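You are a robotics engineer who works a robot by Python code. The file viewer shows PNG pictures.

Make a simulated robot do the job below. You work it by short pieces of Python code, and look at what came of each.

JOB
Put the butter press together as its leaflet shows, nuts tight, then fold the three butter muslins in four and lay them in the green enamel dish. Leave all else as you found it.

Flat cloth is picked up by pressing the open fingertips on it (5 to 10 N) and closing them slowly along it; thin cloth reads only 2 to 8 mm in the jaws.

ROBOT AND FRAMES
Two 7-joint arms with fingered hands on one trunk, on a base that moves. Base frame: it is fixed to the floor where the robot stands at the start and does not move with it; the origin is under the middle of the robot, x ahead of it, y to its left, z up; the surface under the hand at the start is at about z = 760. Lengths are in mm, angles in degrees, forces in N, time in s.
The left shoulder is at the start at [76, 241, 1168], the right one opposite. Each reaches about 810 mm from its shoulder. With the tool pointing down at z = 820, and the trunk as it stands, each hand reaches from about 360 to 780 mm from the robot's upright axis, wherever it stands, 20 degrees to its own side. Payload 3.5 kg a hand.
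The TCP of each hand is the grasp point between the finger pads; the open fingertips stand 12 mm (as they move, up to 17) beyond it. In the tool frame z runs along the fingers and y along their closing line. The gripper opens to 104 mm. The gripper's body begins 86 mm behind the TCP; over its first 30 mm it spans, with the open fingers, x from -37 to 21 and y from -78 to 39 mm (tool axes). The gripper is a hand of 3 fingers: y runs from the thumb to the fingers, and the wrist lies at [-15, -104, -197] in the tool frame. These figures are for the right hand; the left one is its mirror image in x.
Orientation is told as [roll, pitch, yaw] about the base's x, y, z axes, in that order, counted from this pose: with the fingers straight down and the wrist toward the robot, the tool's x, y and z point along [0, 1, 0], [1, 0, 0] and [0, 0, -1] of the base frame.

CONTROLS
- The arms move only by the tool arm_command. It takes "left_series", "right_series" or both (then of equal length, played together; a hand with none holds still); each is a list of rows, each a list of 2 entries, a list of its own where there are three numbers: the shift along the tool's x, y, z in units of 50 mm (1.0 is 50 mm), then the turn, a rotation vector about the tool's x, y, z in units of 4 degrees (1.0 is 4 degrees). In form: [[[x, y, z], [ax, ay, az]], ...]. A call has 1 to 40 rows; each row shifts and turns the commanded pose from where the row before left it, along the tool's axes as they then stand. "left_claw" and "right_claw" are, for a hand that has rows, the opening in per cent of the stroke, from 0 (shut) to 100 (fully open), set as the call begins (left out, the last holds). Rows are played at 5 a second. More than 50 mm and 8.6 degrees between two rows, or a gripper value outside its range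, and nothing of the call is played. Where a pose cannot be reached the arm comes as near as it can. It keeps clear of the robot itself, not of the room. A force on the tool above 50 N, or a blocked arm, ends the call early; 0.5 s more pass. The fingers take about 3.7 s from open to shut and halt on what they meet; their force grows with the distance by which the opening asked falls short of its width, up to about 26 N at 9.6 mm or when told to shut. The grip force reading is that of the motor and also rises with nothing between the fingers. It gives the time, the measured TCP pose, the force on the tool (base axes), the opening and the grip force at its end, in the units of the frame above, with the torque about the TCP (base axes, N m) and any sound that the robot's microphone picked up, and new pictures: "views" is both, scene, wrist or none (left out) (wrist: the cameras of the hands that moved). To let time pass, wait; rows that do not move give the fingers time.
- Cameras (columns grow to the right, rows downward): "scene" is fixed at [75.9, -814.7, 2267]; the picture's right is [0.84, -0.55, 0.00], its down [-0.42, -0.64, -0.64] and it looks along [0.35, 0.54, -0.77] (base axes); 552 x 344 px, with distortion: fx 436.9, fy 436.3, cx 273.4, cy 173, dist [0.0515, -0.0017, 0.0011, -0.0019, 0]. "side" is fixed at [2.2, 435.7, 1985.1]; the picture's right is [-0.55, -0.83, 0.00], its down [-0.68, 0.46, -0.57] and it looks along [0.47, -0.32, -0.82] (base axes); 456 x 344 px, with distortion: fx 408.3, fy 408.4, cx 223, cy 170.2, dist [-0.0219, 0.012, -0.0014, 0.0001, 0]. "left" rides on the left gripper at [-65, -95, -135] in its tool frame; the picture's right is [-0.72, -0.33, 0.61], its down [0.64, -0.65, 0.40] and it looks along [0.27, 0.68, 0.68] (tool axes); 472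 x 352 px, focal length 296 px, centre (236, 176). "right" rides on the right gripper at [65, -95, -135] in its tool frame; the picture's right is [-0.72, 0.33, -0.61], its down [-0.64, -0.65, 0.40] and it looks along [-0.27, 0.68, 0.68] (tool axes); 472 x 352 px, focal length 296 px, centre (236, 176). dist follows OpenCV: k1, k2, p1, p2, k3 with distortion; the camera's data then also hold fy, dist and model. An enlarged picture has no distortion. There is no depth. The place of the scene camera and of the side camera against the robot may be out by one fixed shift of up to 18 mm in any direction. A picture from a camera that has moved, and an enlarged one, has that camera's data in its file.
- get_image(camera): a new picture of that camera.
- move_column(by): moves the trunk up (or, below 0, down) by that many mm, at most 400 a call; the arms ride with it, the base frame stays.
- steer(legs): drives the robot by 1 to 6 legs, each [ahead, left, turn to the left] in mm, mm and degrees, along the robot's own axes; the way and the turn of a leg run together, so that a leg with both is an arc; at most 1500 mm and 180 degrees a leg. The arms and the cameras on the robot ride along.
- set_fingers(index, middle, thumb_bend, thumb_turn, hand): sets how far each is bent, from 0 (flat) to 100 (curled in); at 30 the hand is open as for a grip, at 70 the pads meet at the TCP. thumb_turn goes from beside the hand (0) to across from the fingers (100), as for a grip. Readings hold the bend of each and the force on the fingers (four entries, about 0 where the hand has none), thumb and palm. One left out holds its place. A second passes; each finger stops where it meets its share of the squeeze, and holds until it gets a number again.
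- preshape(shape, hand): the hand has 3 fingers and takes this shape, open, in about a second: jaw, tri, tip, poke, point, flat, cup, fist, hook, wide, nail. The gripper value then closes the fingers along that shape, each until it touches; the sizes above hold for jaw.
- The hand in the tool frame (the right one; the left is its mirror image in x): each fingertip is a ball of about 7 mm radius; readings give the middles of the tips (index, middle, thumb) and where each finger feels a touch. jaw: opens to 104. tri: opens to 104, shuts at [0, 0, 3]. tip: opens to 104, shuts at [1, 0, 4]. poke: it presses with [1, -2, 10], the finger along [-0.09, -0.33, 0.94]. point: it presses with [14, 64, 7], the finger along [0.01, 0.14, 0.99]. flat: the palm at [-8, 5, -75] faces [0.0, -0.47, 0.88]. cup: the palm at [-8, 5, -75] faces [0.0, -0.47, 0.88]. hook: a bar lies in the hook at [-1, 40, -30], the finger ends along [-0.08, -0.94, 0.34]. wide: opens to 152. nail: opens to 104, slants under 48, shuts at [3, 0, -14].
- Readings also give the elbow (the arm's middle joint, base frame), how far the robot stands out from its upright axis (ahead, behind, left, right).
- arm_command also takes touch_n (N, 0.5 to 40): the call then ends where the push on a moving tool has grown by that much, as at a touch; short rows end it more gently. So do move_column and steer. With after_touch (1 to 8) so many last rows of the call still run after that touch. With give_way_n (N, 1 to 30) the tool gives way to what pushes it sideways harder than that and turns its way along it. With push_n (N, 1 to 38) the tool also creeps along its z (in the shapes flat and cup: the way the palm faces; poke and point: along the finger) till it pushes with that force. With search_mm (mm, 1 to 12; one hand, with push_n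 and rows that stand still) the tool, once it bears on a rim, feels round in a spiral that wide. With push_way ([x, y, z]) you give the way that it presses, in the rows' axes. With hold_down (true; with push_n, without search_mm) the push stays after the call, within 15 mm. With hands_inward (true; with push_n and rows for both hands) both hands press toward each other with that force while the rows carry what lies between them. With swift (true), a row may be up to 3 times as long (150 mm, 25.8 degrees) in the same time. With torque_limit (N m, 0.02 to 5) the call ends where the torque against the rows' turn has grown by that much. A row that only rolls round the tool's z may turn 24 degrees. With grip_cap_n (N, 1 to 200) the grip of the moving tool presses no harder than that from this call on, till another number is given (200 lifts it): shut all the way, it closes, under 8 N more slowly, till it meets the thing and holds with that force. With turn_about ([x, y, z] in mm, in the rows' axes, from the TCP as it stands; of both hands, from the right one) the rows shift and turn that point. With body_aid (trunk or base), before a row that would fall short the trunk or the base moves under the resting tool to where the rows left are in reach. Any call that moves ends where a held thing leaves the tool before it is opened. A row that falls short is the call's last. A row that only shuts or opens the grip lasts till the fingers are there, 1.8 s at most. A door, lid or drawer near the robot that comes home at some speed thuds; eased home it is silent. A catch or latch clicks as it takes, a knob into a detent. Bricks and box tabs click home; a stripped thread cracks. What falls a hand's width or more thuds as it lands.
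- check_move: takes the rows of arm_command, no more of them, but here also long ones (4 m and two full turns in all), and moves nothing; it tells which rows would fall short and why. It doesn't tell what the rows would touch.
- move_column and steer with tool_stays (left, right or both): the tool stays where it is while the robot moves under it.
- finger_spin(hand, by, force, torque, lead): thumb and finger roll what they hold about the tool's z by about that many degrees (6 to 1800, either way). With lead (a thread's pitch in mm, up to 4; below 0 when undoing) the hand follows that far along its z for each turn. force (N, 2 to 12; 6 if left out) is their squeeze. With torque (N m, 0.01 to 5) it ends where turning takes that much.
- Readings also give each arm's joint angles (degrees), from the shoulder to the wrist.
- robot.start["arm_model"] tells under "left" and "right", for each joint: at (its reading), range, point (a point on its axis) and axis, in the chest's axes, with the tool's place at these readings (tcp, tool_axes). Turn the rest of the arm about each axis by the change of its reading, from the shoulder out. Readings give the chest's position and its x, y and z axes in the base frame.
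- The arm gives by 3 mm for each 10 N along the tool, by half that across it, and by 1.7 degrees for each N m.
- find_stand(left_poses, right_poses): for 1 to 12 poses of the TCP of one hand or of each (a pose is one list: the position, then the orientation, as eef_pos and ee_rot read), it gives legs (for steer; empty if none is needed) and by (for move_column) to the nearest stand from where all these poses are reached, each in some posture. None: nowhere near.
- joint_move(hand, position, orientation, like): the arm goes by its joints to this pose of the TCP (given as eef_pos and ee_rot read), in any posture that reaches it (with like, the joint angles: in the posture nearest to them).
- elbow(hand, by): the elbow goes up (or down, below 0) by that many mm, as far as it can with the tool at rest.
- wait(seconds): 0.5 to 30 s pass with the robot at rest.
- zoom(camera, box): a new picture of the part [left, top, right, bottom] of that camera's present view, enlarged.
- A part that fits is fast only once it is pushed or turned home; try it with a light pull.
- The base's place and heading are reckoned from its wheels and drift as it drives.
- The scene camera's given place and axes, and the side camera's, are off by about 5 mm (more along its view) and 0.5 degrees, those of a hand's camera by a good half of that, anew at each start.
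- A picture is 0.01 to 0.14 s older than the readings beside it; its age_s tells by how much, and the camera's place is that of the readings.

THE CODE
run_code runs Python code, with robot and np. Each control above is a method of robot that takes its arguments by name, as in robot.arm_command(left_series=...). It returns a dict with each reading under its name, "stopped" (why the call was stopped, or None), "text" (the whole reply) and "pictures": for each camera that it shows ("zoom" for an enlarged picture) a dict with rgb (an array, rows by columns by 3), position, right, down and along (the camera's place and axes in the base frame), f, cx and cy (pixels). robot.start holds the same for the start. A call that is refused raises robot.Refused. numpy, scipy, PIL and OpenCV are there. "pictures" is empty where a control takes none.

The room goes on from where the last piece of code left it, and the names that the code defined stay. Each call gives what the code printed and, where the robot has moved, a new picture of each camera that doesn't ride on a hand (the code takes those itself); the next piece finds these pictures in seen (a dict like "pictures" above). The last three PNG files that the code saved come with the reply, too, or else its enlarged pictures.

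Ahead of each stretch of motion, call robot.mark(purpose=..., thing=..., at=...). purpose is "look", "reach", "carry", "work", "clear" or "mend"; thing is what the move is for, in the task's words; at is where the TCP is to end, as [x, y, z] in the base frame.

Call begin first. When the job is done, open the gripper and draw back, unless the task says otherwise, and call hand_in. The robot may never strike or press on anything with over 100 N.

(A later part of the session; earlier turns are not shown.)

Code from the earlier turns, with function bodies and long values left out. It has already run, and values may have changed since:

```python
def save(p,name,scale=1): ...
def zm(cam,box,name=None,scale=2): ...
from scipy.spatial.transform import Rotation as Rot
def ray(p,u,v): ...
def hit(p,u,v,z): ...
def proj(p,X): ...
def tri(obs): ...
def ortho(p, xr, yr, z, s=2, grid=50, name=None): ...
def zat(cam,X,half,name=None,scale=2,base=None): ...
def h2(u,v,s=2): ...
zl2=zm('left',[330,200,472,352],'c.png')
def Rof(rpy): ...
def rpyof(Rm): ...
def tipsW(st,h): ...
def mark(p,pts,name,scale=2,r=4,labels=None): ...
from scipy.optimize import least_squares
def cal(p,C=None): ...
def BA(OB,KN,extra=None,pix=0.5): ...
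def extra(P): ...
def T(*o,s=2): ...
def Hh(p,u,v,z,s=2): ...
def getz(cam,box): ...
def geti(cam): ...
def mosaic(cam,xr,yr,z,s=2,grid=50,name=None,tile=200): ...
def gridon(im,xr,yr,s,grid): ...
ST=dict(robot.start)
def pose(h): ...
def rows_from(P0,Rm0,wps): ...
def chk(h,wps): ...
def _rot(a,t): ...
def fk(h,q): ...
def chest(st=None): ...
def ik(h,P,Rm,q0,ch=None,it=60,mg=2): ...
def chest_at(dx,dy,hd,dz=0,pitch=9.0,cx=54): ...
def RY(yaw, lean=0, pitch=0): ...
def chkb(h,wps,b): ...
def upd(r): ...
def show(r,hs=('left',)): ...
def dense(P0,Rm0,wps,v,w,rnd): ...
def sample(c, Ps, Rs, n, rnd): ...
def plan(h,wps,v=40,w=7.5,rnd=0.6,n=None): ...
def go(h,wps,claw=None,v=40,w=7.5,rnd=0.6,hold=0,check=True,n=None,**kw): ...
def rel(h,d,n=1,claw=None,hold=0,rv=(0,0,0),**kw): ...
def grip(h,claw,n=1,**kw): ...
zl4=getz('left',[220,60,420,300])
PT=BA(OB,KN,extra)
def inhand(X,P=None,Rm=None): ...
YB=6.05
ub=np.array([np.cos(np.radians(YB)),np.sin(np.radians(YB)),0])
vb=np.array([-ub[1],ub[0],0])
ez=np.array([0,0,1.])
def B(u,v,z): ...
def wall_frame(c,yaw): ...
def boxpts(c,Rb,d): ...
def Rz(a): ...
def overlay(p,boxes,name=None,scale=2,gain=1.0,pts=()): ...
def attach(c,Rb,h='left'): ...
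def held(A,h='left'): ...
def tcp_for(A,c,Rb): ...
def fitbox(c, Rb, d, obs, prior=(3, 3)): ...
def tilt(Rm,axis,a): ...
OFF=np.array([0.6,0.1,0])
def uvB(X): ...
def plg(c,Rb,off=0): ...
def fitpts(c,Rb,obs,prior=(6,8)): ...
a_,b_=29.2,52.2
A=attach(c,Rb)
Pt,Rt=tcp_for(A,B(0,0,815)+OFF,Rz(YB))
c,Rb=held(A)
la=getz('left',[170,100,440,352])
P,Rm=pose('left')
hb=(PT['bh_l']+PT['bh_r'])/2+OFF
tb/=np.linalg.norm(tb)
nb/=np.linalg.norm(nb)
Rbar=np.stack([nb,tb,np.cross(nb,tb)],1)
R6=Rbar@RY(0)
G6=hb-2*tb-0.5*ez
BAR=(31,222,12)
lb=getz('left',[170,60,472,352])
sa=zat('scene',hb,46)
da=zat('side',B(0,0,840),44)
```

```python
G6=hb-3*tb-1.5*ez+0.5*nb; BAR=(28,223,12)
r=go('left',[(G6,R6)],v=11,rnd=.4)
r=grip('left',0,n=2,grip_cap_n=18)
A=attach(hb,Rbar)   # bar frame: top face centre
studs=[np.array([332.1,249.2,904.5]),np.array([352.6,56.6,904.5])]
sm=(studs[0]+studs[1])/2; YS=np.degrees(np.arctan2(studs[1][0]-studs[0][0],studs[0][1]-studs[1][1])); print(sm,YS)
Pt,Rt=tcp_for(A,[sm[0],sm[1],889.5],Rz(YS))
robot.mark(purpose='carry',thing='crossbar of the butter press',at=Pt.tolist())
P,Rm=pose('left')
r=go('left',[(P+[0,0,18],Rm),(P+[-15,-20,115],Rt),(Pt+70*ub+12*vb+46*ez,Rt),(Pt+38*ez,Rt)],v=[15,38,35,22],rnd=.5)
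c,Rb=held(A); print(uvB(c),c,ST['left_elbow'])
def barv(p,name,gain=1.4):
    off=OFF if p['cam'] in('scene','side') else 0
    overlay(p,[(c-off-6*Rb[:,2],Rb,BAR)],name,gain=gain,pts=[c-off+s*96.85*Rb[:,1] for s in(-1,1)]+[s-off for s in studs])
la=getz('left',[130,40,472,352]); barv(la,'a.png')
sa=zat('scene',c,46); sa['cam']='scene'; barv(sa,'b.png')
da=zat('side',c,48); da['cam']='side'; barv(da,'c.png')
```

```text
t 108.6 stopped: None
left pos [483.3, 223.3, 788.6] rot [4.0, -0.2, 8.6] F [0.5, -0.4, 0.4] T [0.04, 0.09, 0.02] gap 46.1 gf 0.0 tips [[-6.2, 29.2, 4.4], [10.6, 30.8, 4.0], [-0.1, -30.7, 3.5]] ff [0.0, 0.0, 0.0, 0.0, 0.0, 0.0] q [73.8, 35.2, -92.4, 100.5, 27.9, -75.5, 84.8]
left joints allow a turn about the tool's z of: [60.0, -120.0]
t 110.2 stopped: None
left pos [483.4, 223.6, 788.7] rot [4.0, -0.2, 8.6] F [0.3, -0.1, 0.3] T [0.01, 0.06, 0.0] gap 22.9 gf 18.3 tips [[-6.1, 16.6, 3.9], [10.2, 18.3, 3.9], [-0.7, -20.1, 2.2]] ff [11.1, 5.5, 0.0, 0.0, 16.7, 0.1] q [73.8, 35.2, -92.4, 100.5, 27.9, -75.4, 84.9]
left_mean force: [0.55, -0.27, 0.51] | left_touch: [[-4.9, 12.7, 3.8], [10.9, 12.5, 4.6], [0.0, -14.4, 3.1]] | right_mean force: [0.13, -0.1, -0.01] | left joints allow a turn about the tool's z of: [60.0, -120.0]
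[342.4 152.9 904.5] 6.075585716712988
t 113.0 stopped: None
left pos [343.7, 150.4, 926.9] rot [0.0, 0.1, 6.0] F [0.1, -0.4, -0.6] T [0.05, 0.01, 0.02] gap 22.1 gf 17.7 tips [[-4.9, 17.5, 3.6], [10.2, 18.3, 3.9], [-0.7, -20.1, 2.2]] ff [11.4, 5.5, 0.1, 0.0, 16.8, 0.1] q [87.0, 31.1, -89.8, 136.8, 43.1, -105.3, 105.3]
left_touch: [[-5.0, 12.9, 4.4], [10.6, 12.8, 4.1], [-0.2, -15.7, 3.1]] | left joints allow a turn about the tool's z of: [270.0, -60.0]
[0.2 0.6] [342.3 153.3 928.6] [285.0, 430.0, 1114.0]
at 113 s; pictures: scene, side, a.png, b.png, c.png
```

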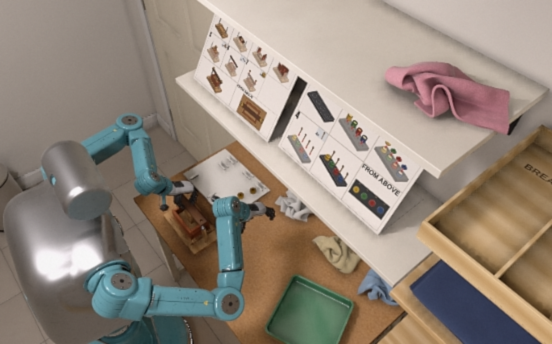

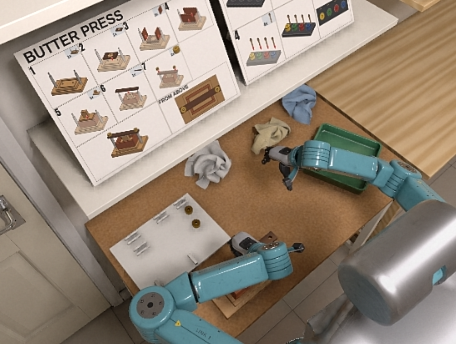

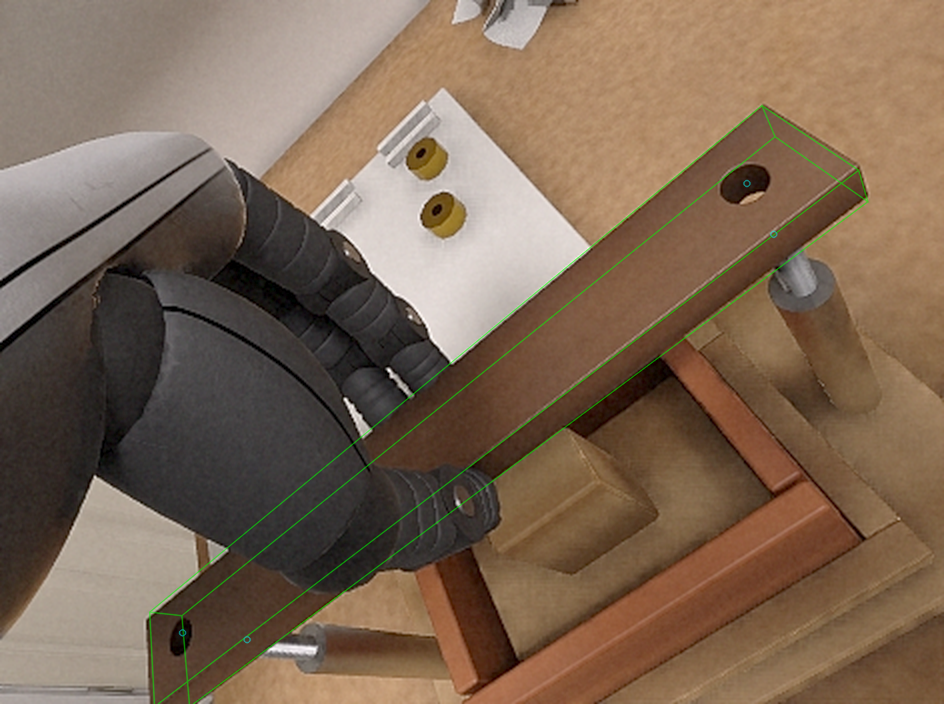

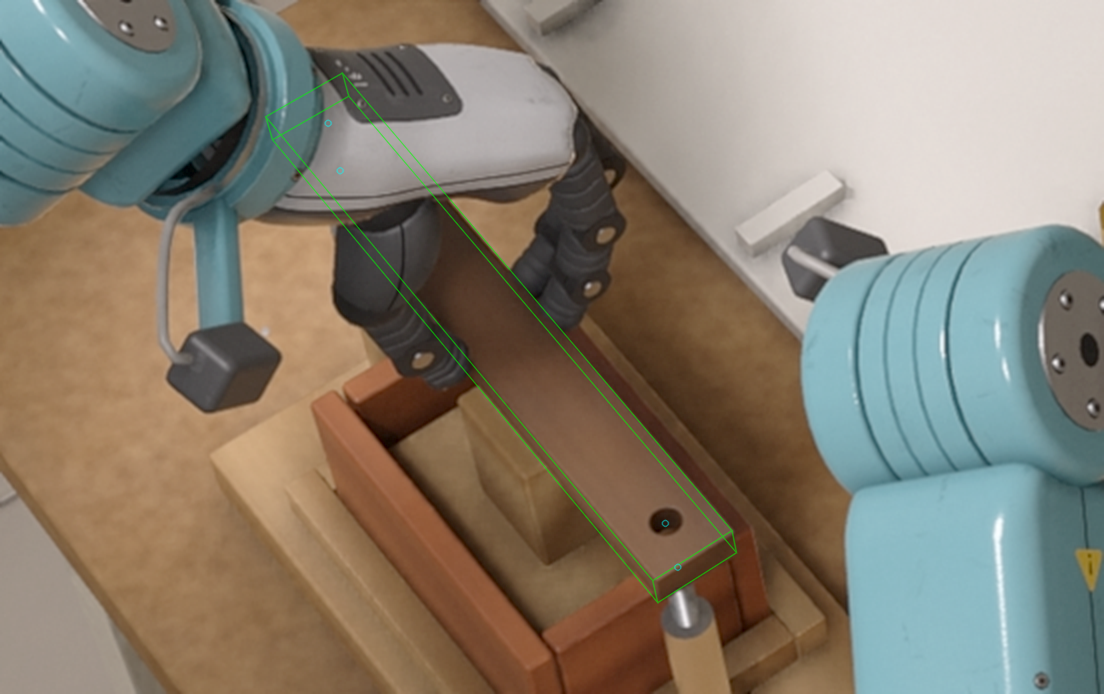

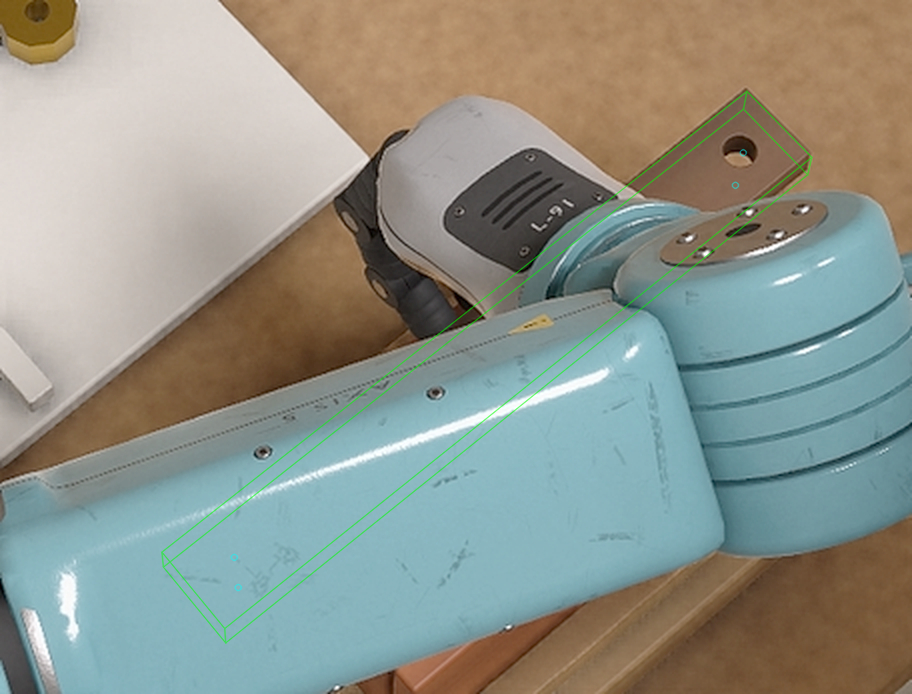

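```python
l_r=getz('left',[380,80,472,210]); l_l=getz('left',[165,290,275,352])
sh=[s*[1,1,0]+[0,0,877.3] for s in studs]
for p,n in((l_r,'a.png'),(l_l,'b.png')): overlay(p,[],n,gain=1.5,pts=[c+s*96.85*Rb[:,1] for s in(-1,1)]+studs+sh)
print('hole R',T((la,745,184),(sa,666,521),(da,739,151))[0], c-96.85*Rb[:,1]); print('hole L',Hh(la,181,636,928.6),c+96.85*Rb[:,1])
```

```text
hole R [352.2  57.3 928.5] [352.   56.9 928.7]
hole L [331.8 250.1 928.6] [332.7 249.7 928.5]
at 113 s; pictures: a.png, b.png
```

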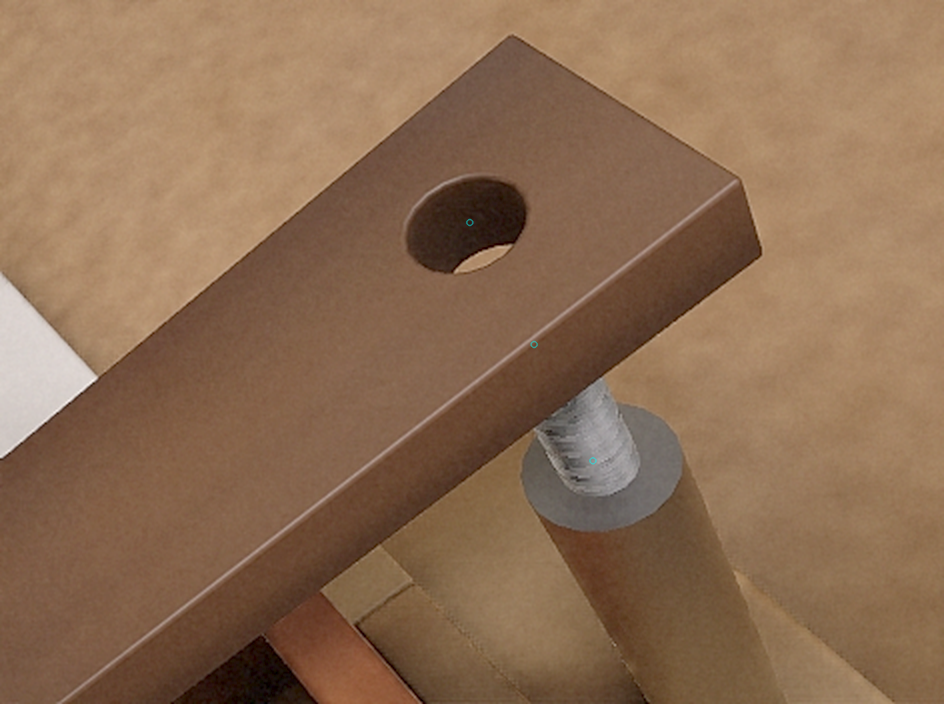

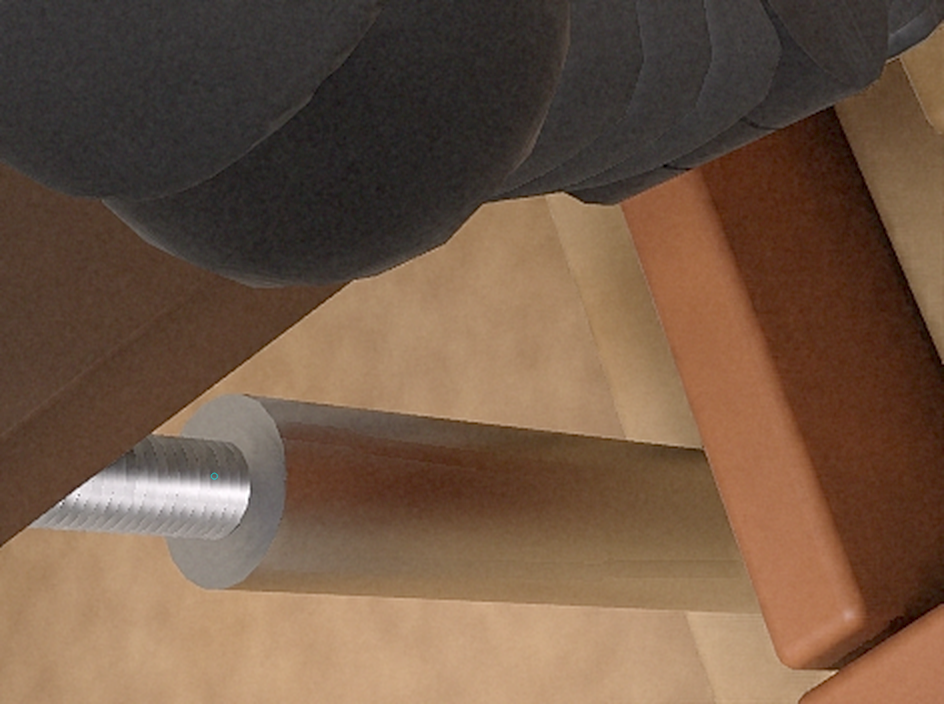

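```python
for z in (877.3,876): print(z,Hh(l_r,603,468,z),Hh(l_l,226,491,z))
hR=Hh(l_r,467,223,928.6); hL=Hh(la,181,636,928.6); print(hR,hL)
sR=np.array([352.0,56.3]); sL=np.array([331.4,249.0])
d=((sR-hR[:2])+(sL-hL[:2]))/2; dy=np.degrees(np.arctan2(*(sR-sL)*[1,-1])-np.arctan2(*(hR-hL)[:2]*[1,-1])); print(d,dy)
P,Rm=pose('left'); Pn=P+[d[0],d[1],0]; Rn=Rz(dy)@Rm
rows=rows_from(P,Rm,[(Pn-k*ez,Rn) for k in (4,8,11,13,15,18,22,26,30,34,37,40,43)])
r=upd(robot.arm_command(left_series=rows,touch_n=4)); show(r)
c,Rb=held(A); print(uvB(c),c)
la=getz('left',[130,40,472,352]); barv(la,'a.png')
sa=zat('scene',c,46); sa['cam']='scene'; barv(sa,'b.png')
```

```text
877.3 [351.1  56.3 877.3] [330.3 248.  877.3]
876 [351.8  56.2 876. ] [330.9 249.2 876. ]
[352.1  57.1 928.6] [331.8 250.1 928.6]
[-0.2 -1. ] 0.10662878869433413
t 116.4 stopped: stopped in row 13 (left hand): the force on the tool changed by as much as was asked; the commanded pose now lies on the row's line, as far along as the tool got
left pos [343.4, 149.6, 886.9] rot [0.0, 0.1, 6.0] F [-0.5, 0.0, 1.7] T [0.04, -0.07, -0.02] gap 22.1 gf 17.6 tips [[-4.9, 17.5, 3.6], [10.2, 18.3, 3.9], [-0.7, -20.1, 2.2]] ff [11.6, 5.8, 0.0, 0.1, 17.3, 0.0] q [82.3, 31.1, -94.4, 134.6, 35.4, -102.4, 105.6]
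left_touch: [[-5.7, 13.4, 4.4], [10.8, 12.9, 2.6], [0.5, -15.1, 2.9]] | left joints allow a turn about the tool's z of: [270.0, -60.0] | stopped in row 13 (left hand): the force on the tool changed by as much as was asked; the commanded pose now lies on the row's line, as far along as the tool got
[-0.2 -0.2] [342.  152.5 888.6]
at 116 s; pictures: scene, side, a.png, b.png
```

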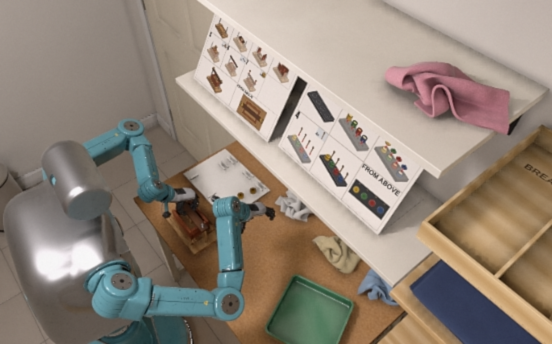

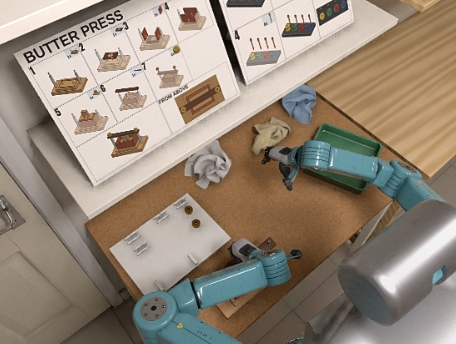

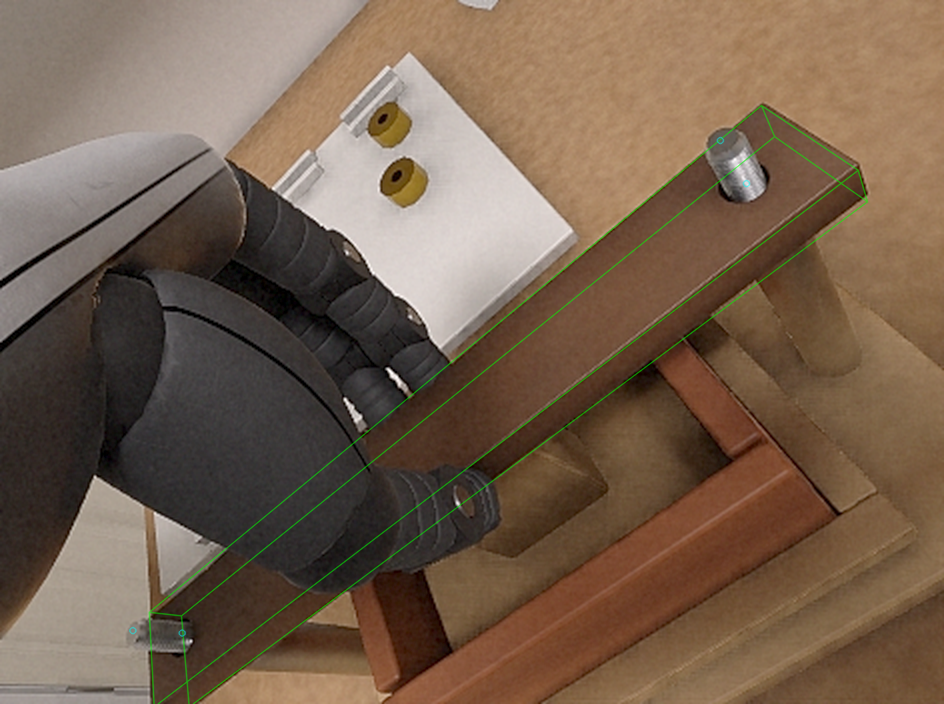

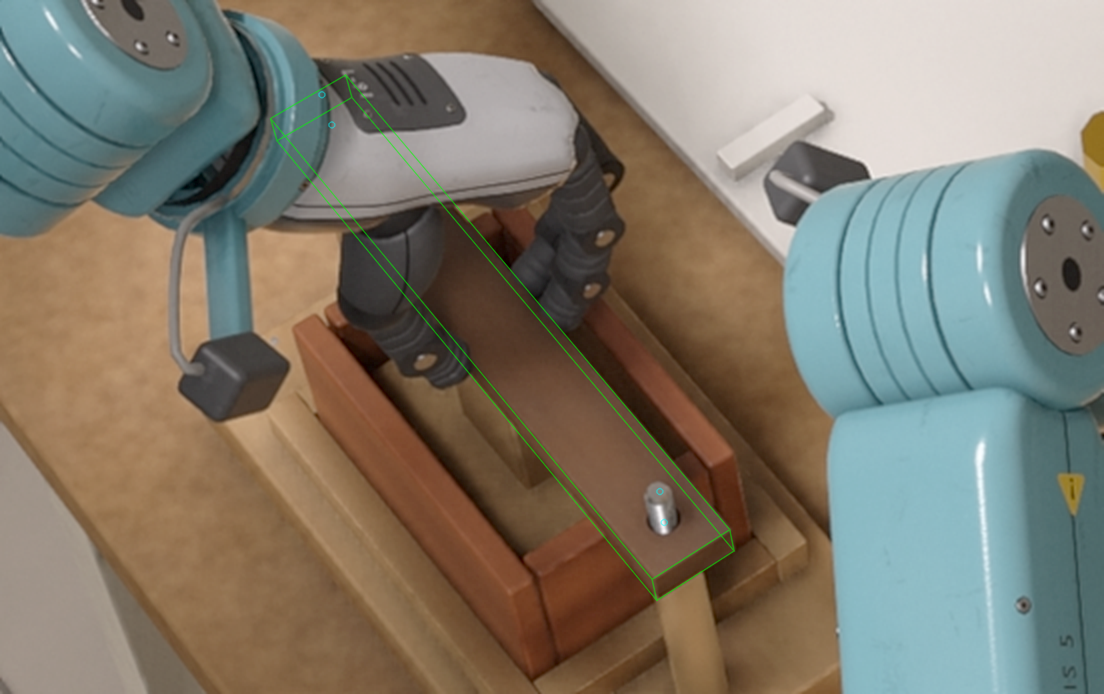

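```python
P,Rm=pose('left')
robot.mark(purpose='clear',thing='crossbar of the butter press',at=(P+25*ez).tolist())
r=grip('left',42)
r=go('left',[(P+28*ez,Rm)],v=20,rnd=.3)
dn=zat('side',[604,171,784],20,'a.png'); dn['cam']='side'
N1=PT['nut_near']+OFF; N2=PT['nut_far']+OFF
ortho(cal(dn),(550,660),(140,205),784.3,8,0,'b.png')
l_s=getz('left',[395,85,455,135]); save(l_s,'c.png',2)
```

```text
t 117.7 stopped: None
left pos [343.3, 149.5, 886.5] rot [0.0, 0.2, 6.0] F [-0.5, -0.2, 0.4] T [0.05, -0.04, -0.01] gap 41.8 gf 0.1 tips [[-6.2, 29.7, 3.7], [11.3, 28.2, 3.4], [0.0, -29.6, 2.9]] ff [0.0, 0.0, 0.1, 0.0, 0.0, 0.1] q [82.2, 31.1, -94.4, 134.5, 35.4, -102.4, 105.6]
left_mean force: [-0.44, -0.01, 1.01] | right_mean force: [0.62, 0.22, -0.65] | left joints allow a turn about the tool's z of: [270.0, -60.0]
t 118.7 stopped: None
left pos [343.2, 149.8, 914.9] rot [0.0, 0.1, 6.0] F [-0.2, -0.1, -0.9] T [0.02, -0.11, -0.03] gap 41.9 gf 0.0 tips [[-6.2, 29.7, 3.7], [11.3, 28.2, 3.4], [0.0, -29.6, 2.9]] ff [0.0, 0.1, 0.0, 0.0, 0.0, 0.1] q [84.6, 31.1, -90.3, 136.2, 40.4, -105.2, 104.8]
left joints allow a turn about the tool's z of: [270.0, -60.0]
at 119 s; pictures: scene, side, a.png, b.png, c.png
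```

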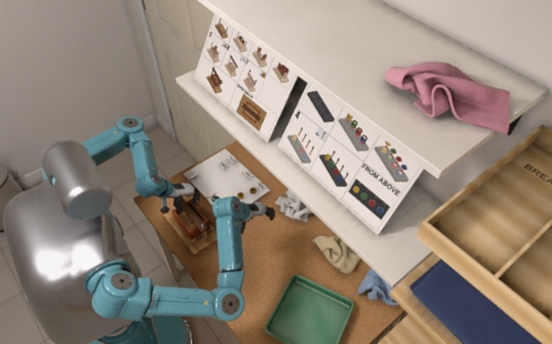

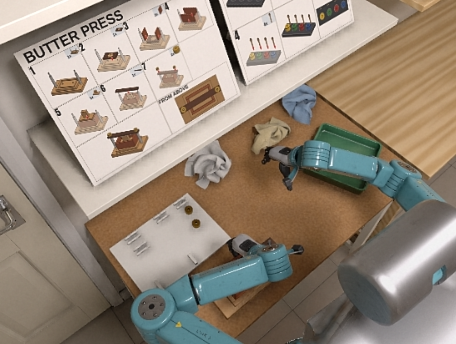

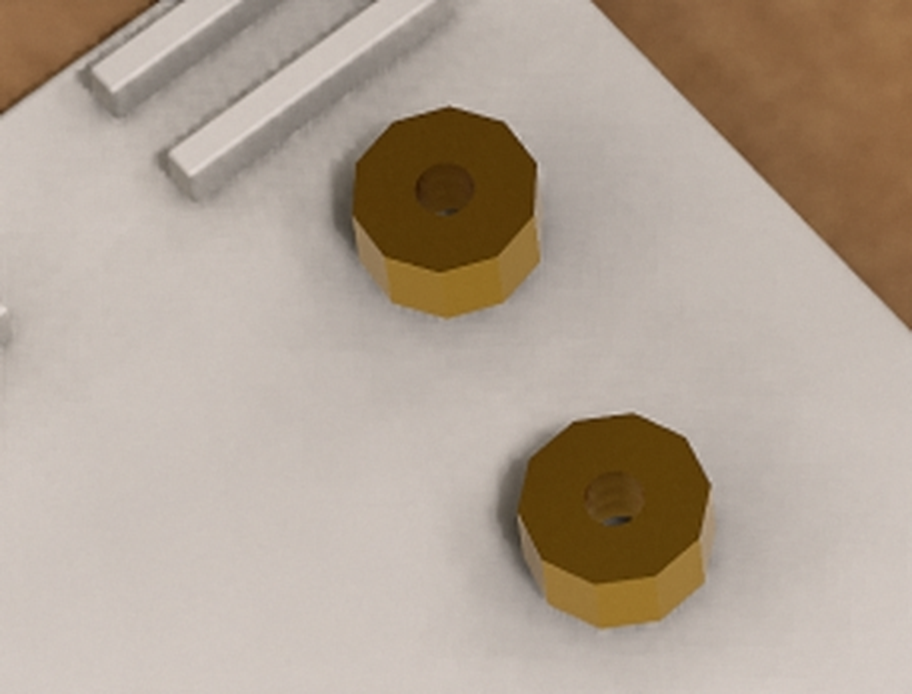

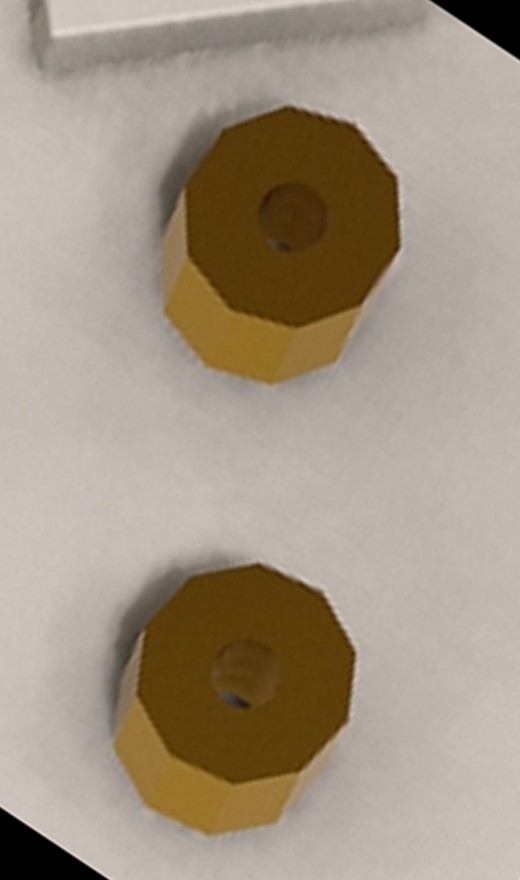

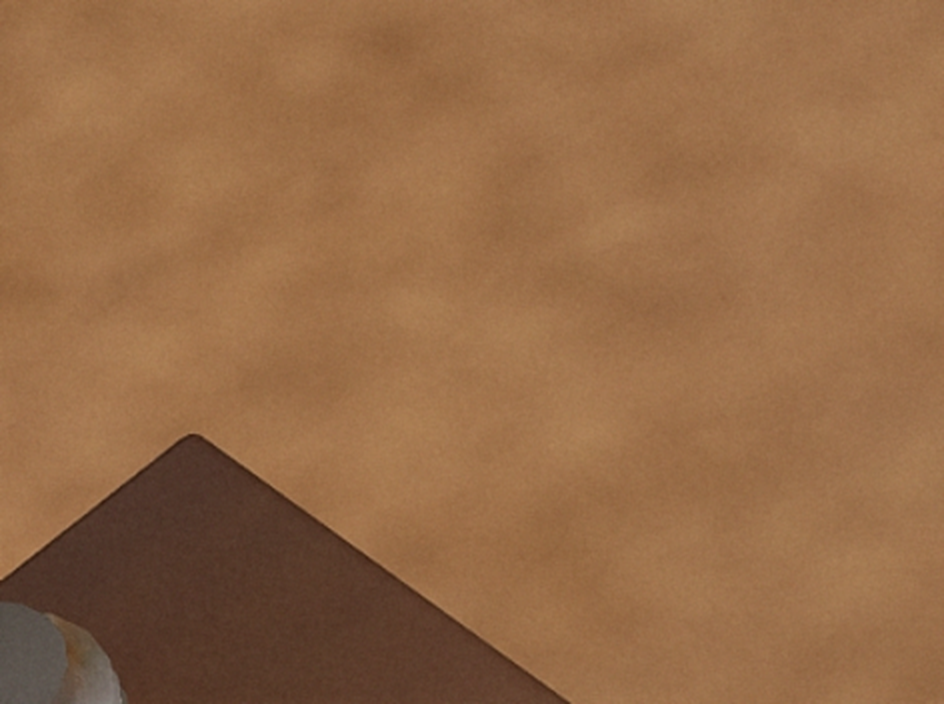

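```python
Rn1=RY(-24.7); G7=np.array([N1[0],N1[1],782.3])
robot.mark(purpose='reach',thing='first nut of the butter press',at=G7.tolist())
r=upd(robot.preshape(shape='tip',hand='left')); show(r)
r=go('left',[(B(90,5,912),RY(0)),(G7+[-10,0,70],Rn1),(G7+28*ez,Rn1)],claw=38,v=[35,35,20])
lb=getz('left',[200,130,370,290]); NUT=(26.5,26.5,13.5); overlay(lb,[],'a.png',pts=[N1,N2])
```

```text
t 119.6 stopped: None
left pos [343.1, 149.7, 914.9] rot [0.0, 0.1, 6.0] F [-0.2, -0.4, -0.9] T [0.05, -0.1, 0.0] gap 95.9 gf 0.0 tips [[-0.6, 57.5, 3.3], [9.2, -4.3, -43.3], [0.6, -57.7, 1.3]] ff [0.0, 0.0, 0.0, 0.1, 0.0, 0.1] q [84.6, 31.0, -90.3, 136.3, 40.4, -105.2, 104.8]

t 122.6 stopped: None
left pos [576.4, 175.6, 810.5] rot [0.2, 0.0, -24.6] F [-0.3, 0.0, 0.0] T [0.02, -0.05, 0.01] gap 38.0 gf 0.1 tips [[0.5, 26.2, 3.7], [9.0, -4.1, -46.9], [0.3, -27.8, 3.0]] ff [0.1, 0.1, 0.1, 0.0, 0.0, 0.1] q [81.0, 26.9, -92.3, 72.4, 57.3, -42.6, 33.6]
left joints allow a turn about the tool's z of: [50.0, -90.0]
at 123 s; pictures: scene, side, a.png
```

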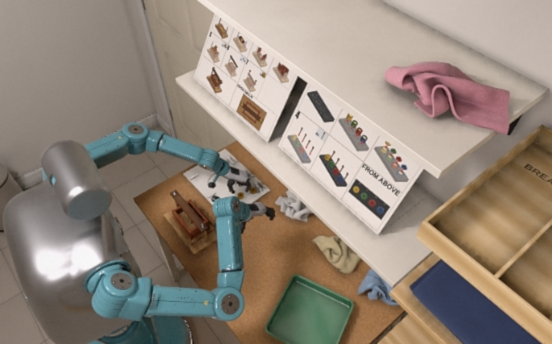

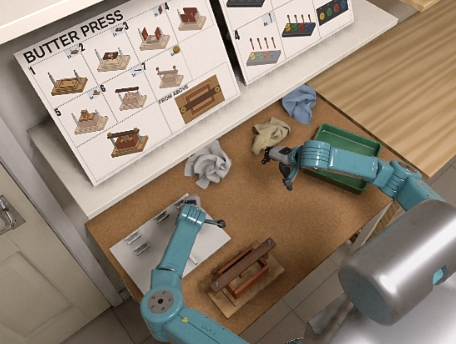

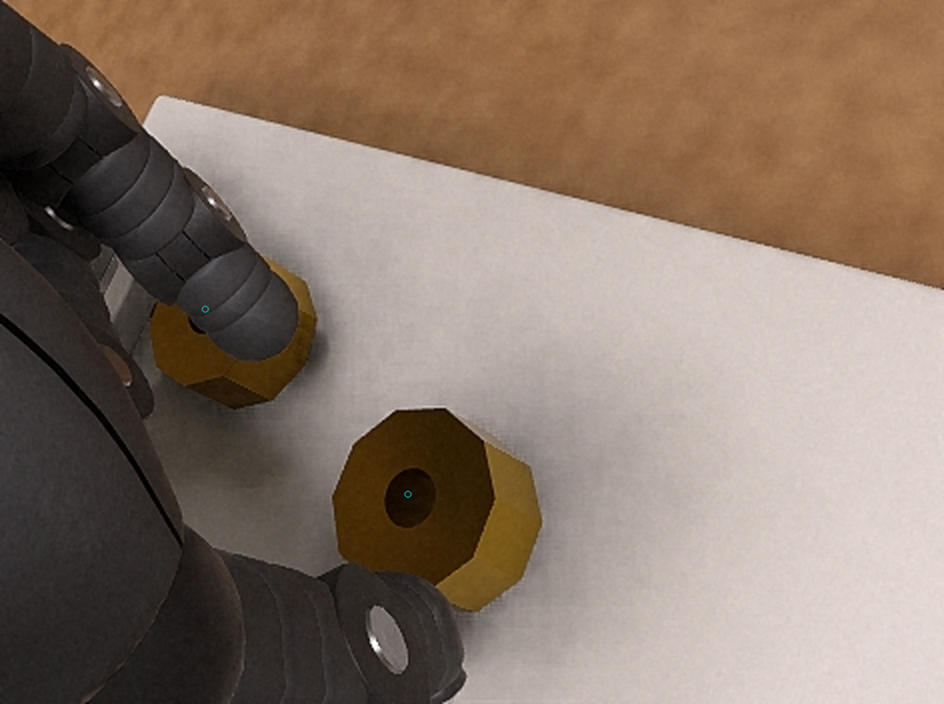

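```python
N1=Hh(lb,410,497,784.2); print(N1)
G7=np.array([N1[0],N1[1],781.5])-Rn1@np.array([0.3,-0.7,0])
r=go('left',[(G7,Rn1)],v=11,rnd=.4)
r=grip('left',0,n=2,grip_cap_n=10)
lg=getz('left',[210,170,330,280]); overlay(lg,[],'b.png',pts=[N1],gain=1.4)
A=attach(N1,np.eye(3))  # nut frame: top centre
sL3=np.array([331.6,249.0,904.5]); sR3=np.array([352.1,56.4,904.5])
Pt,Rt=tcp_for(A,sL3+(13.7+7)*ez,np.eye(3))
robot.mark(purpose='carry',thing='first nut of the butter press',at=(Pt-10*ez).tolist())
P,Rm=pose('left')
r=go('left',[(P+[0,0,20],Rm),(P+[-40,15,135],Rt),(Pt+[70,-5,14],Rt),(Pt,Rt)],v=[15,40,40,22],rnd=.5)
c,Rb=held(A); print(c,ST['left_elbow'])
la=getz('left',[225,185,335,285]); overlay(la,[],'a.png',pts=[c,sL3,sL3-16*ez],gain=1.5)
sa=zat('scene',c-10*ez,16); sa['cam']='scene'; overlay(sa,[],'c.png',pts=[c-OFF,sL3-OFF,sL3-16*ez-OFF],gain=1.4)
```

```text
[575.7 174.5 784.2]
t 124.1 stopped: None
left pos [576.5, 173.8, 781.7] rot [-0.3, 0.1, -24.6] F [-0.3, -0.1, 1.0] T [0.08, 0.0, 0.03] gap 38.0 gf 0.1 tips [[0.5, 26.2, 3.7], [9.0, -4.1, -46.9], [0.3, -27.8, 3.0]] ff [0.1, 0.0, 0.0, 0.0, 0.0, 0.1] q [79.0, 24.9, -94.0, 68.0, 57.5, -38.6, 33.0]
left joints allow a turn about the tool's z of: [10.0, -90.0]
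t 125.8 stopped: None
left pos [576.5, 173.8, 781.7] rot [-0.3, 0.1, -24.6] F [-0.3, -0.1, 0.7] T [0.07, -0.02, 0.02] gap 20.3 gf 4.6 tips [[0.3, 17.4, 4.9], [9.3, -3.0, -55.0], [-0.1, -19.7, 3.5]] ff [4.5, 0.0, 0.0, 0.1, 4.4, 0.0] q [79.0, 25.0, -94.0, 68.1, 57.5, -38.6, 33.1]
left_mean force: [-0.22, -0.32, 1.01] | left_touch: [[1.6, 13.6, 4.7], -, [1.6, -15.1, 3.3]] | right_mean force: [0.4, -0.23, -0.01] | left joints allow a turn about the tool's z of: [10.0, -90.0]
CHECK: left hand would fall short: row 14 (row 14: joint 4 at its end (1 is at the shoulder); short by 4.0 mm and 0.0 degrees; the last pose is in reach with the trunk moved by 50.0 mm; with body_aid the robot looks for a place from which the rows are in reach)
[575.7 174.5 784.2] [285.0, 400.0, 1071.0]
at 126 s; pictures: scene, side, b.png, a.png, c.png
```

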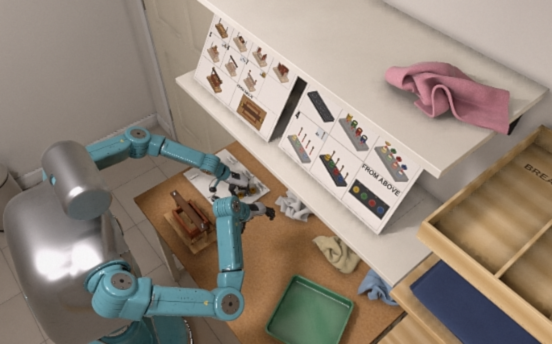

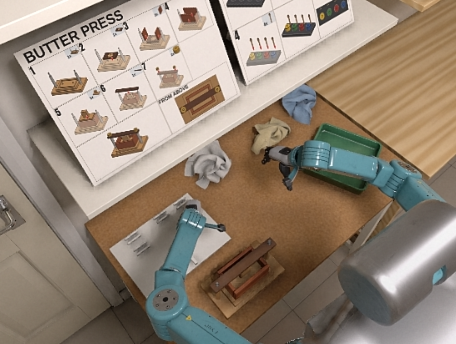

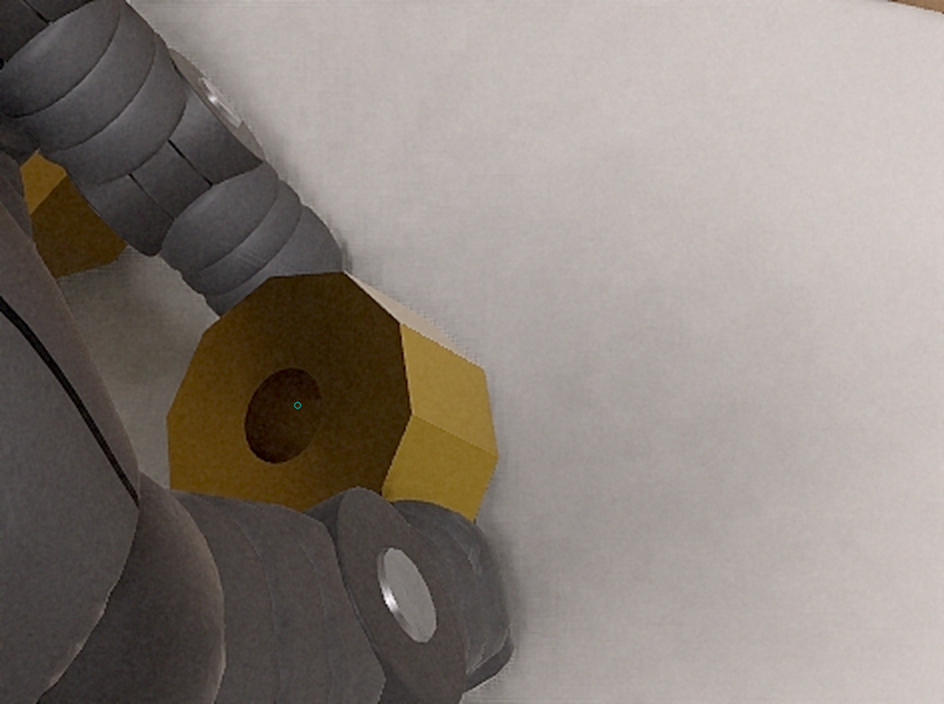

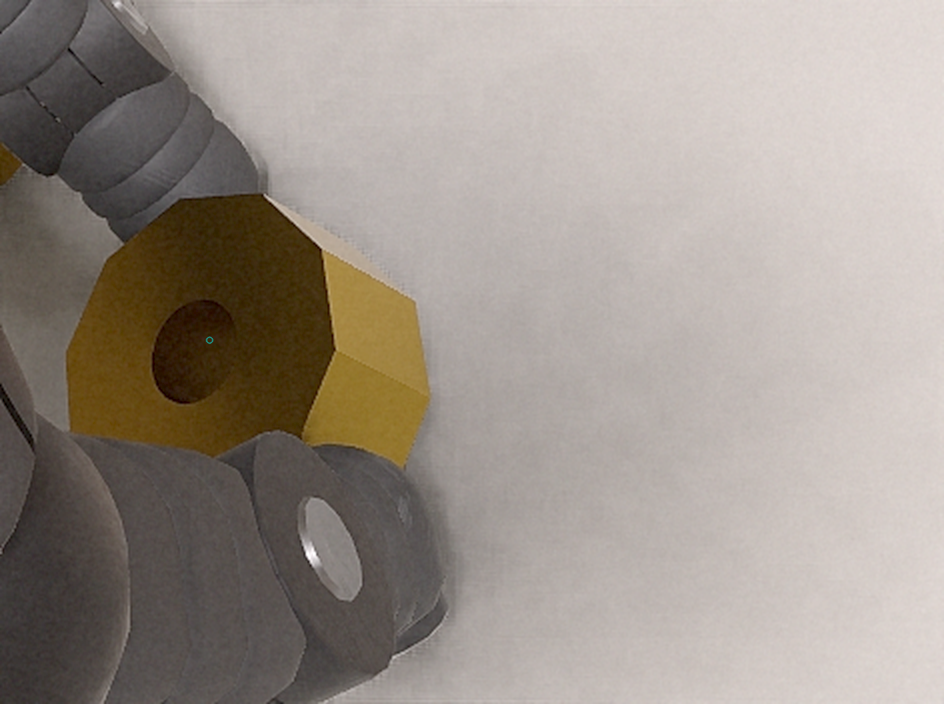

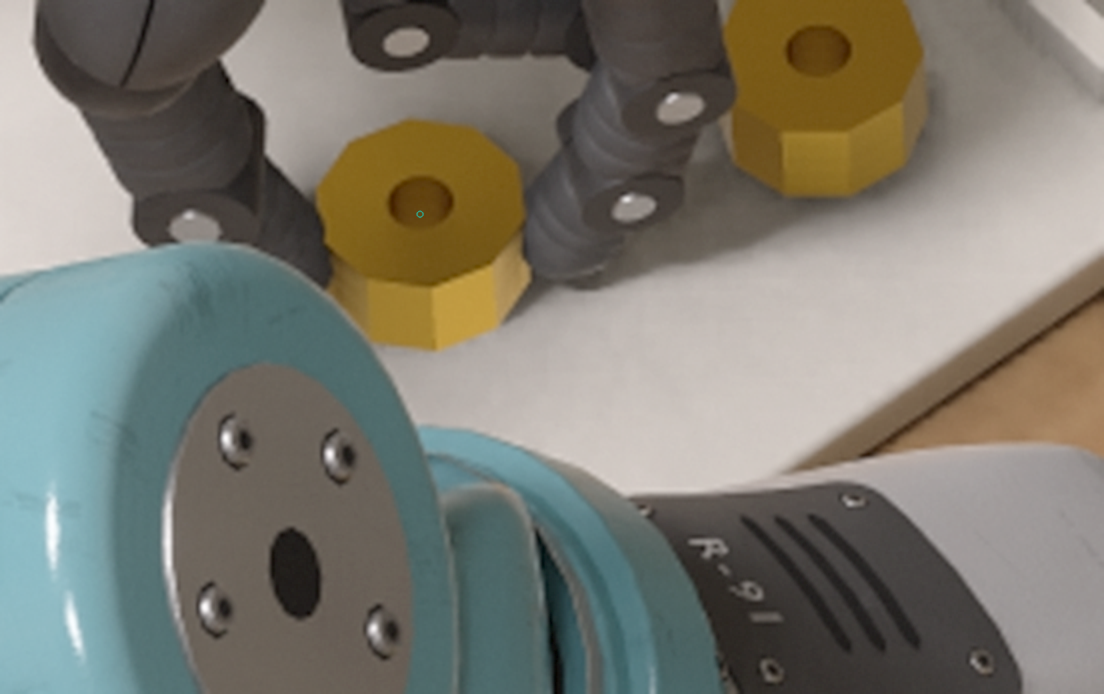

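```python
N1=Hh(la,194,352,784.2); A=attach(N1,np.eye(3)); print(A[0])
Pt,Rt=tcp_for(A,sL3+(13.7+7)*ez,Rz(-30))
P,Rm=pose('left')
r=go('left',[(P+[0,0,20],Rm),(P+[-40,15,135],RY(-38)),(Pt+[70,-5,14],Rt),(Pt,Rt)],v=[15,40,40,22],rnd=.5)
c,Rb=held(A); print(c,ST['left_elbow'])
la=getz('left',[225,185,335,285]); overlay(la,[],'a.png',pts=[c,sL3,sL3-16*ez],gain=1.5)
sa=zat('scene',c-10*ez,16); sa['cam']='scene'; overlay(sa,[],'c.png',pts=[c-OFF,sL3-OFF,sL3-16*ez-OFF],gain=1.4)
da=zat('side',c-10*ez,18); da['cam']='side'; overlay(da,[],'b.png',pts=[c-OFF,sL3-OFF,sL3-16*ez-OFF],gain=1.4)
```

```text
[ 1.9 -1.  -2.5]
t 129.1 stopped: None
left pos [329.8, 246.6, 922.2] rot [0.0, 0.2, -54.7] F [0.2, -1.1, -1.1] T [0.15, 0.0, 0.03] gap 21.6 gf 10.6 tips [[0.3, 17.0, 4.7], [9.1, -3.0, -57.3], [0.2, -18.8, 2.4]] ff [9.6, 0.0, 0.0, 0.0, 9.6, 0.0] q [88.3, 72.0, -90.3, 135.7, 72.9, -48.9, 12.4]
left_touch: [[1.4, 12.6, 4.2], -, [1.7, -13.8, 3.0]] | left joints allow a turn about the tool's z of: [200.0, -20.0]
[330.8 248.5 924.7] [136.0, 577.0, 1148.0]
at 129 s; pictures: scene, side, a.png, c.png, b.png
```

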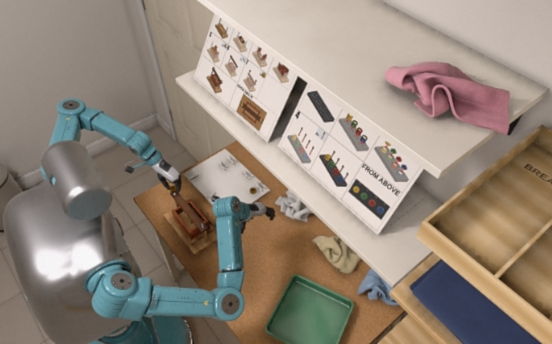

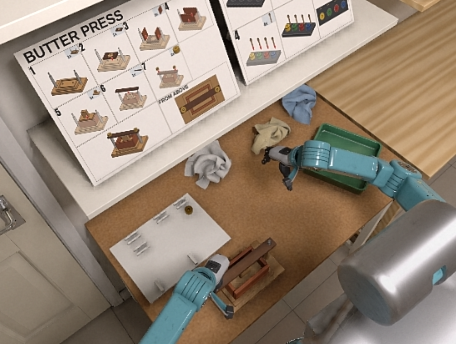

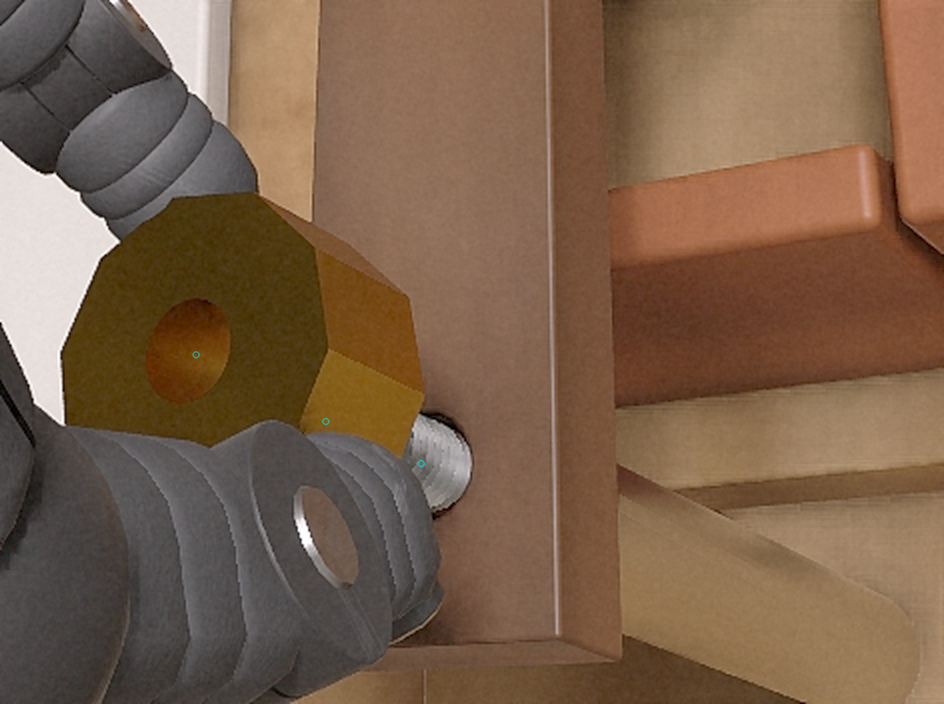

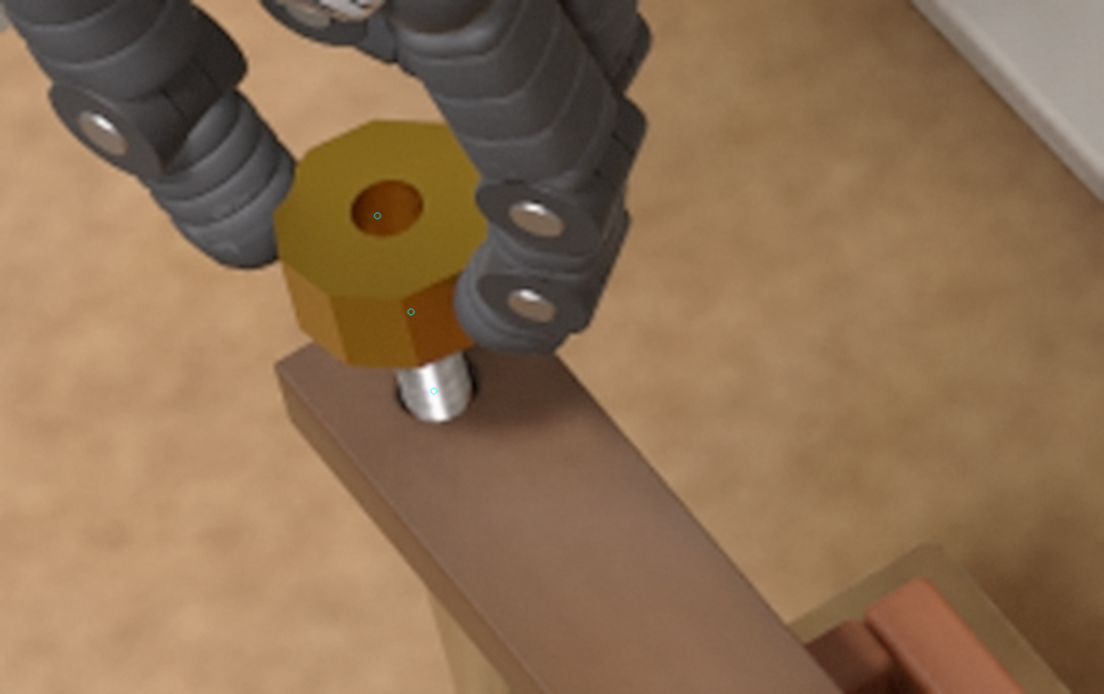

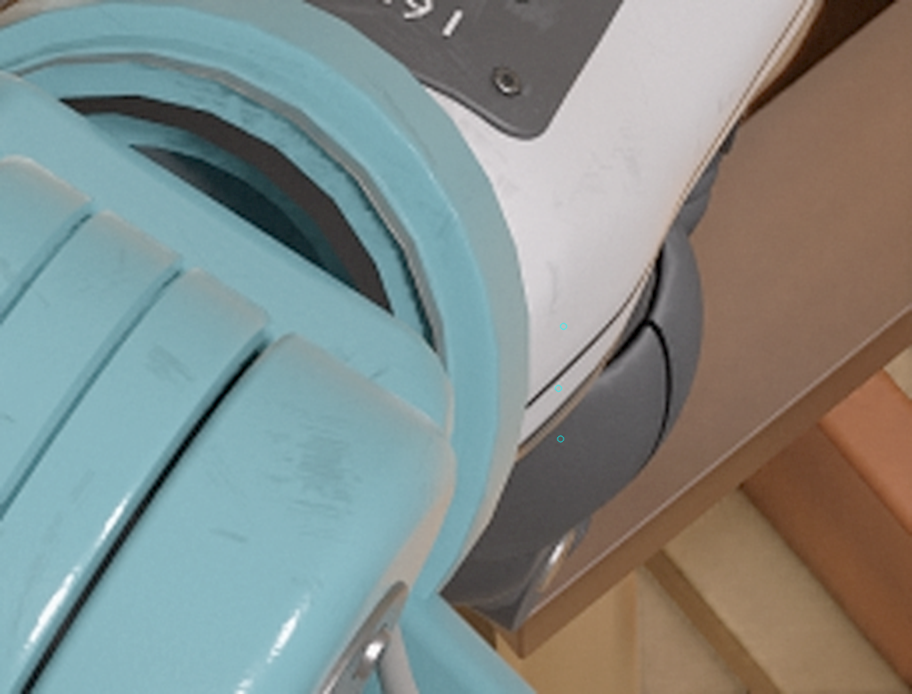

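```python
nh=T((la,188,351),(sa,387,208)); sb=T((la,431,464),(sa,436,390)); print(nh,sb)
print(Hh(la,188,351,924.9),Hh(la,431,464,888.6),Hh(sa,387,208,924.9),Hh(sa,436,390,888.6))
```

```text
(array([331.5, 248.4, 925.1]), array([0.2, 0.2])) (array([331.2, 249. , 887.9]), array([0.3, 0.3]))
[331.5 248.3 924.9] [330.4 249.1 888.6] [331.7 248.7 924.9] [331.3 248.7 888.6]
at 129 s; pictures: none, as the robot has not moved
```

```python
A=attach(nh[0],Rb); P,Rm=pose('left'); Pn=P+[-.5,.5,0]
rows=rows_from(P,Rm,[(Pn-k*ez,Rm) for k in (2,4,6,8,10,12,14,16)])
r=upd(robot.arm_command(left_series=rows,touch_n=3)); show(r)
c,Rb=held(A); print(c,'nut bottom',c[2]-13.7)
la=getz('left',[225,185,335,285]); overlay(la,[],'a.png',pts=[c],gain=1.5)
sa=zat('scene',c-10*ez,16); sa['cam']='scene'; overlay(sa,[],'c.png',pts=[c-OFF],gain=1.4);
```

```text
t 131.2 stopped: None
left pos [329.6, 246.9, 905.9] rot [-0.1, 0.2, -54.7] F [-0.4, -0.2, 0.0] T [0.14, -0.01, 0.0] gap 21.6 gf 10.6 tips [[0.3, 17.0, 4.7], [9.1, -3.0, -57.3], [0.2, -18.8, 2.4]] ff [9.2, 0.0, 0.0, 0.1, 9.4, 0.0] q [85.9, 71.6, -91.4, 134.9, 69.9, -47.0, 12.6]
left_touch: [[1.2, 13.0, 3.8], -, [1.5, -14.0, 3.5]] | left joints allow a turn about the tool's z of: [200.0, -20.0]
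[331.3 248.7 908.8] nut bottom 895.0801229355642
at 131 s; pictures: scene, side, a.png, c.png
```

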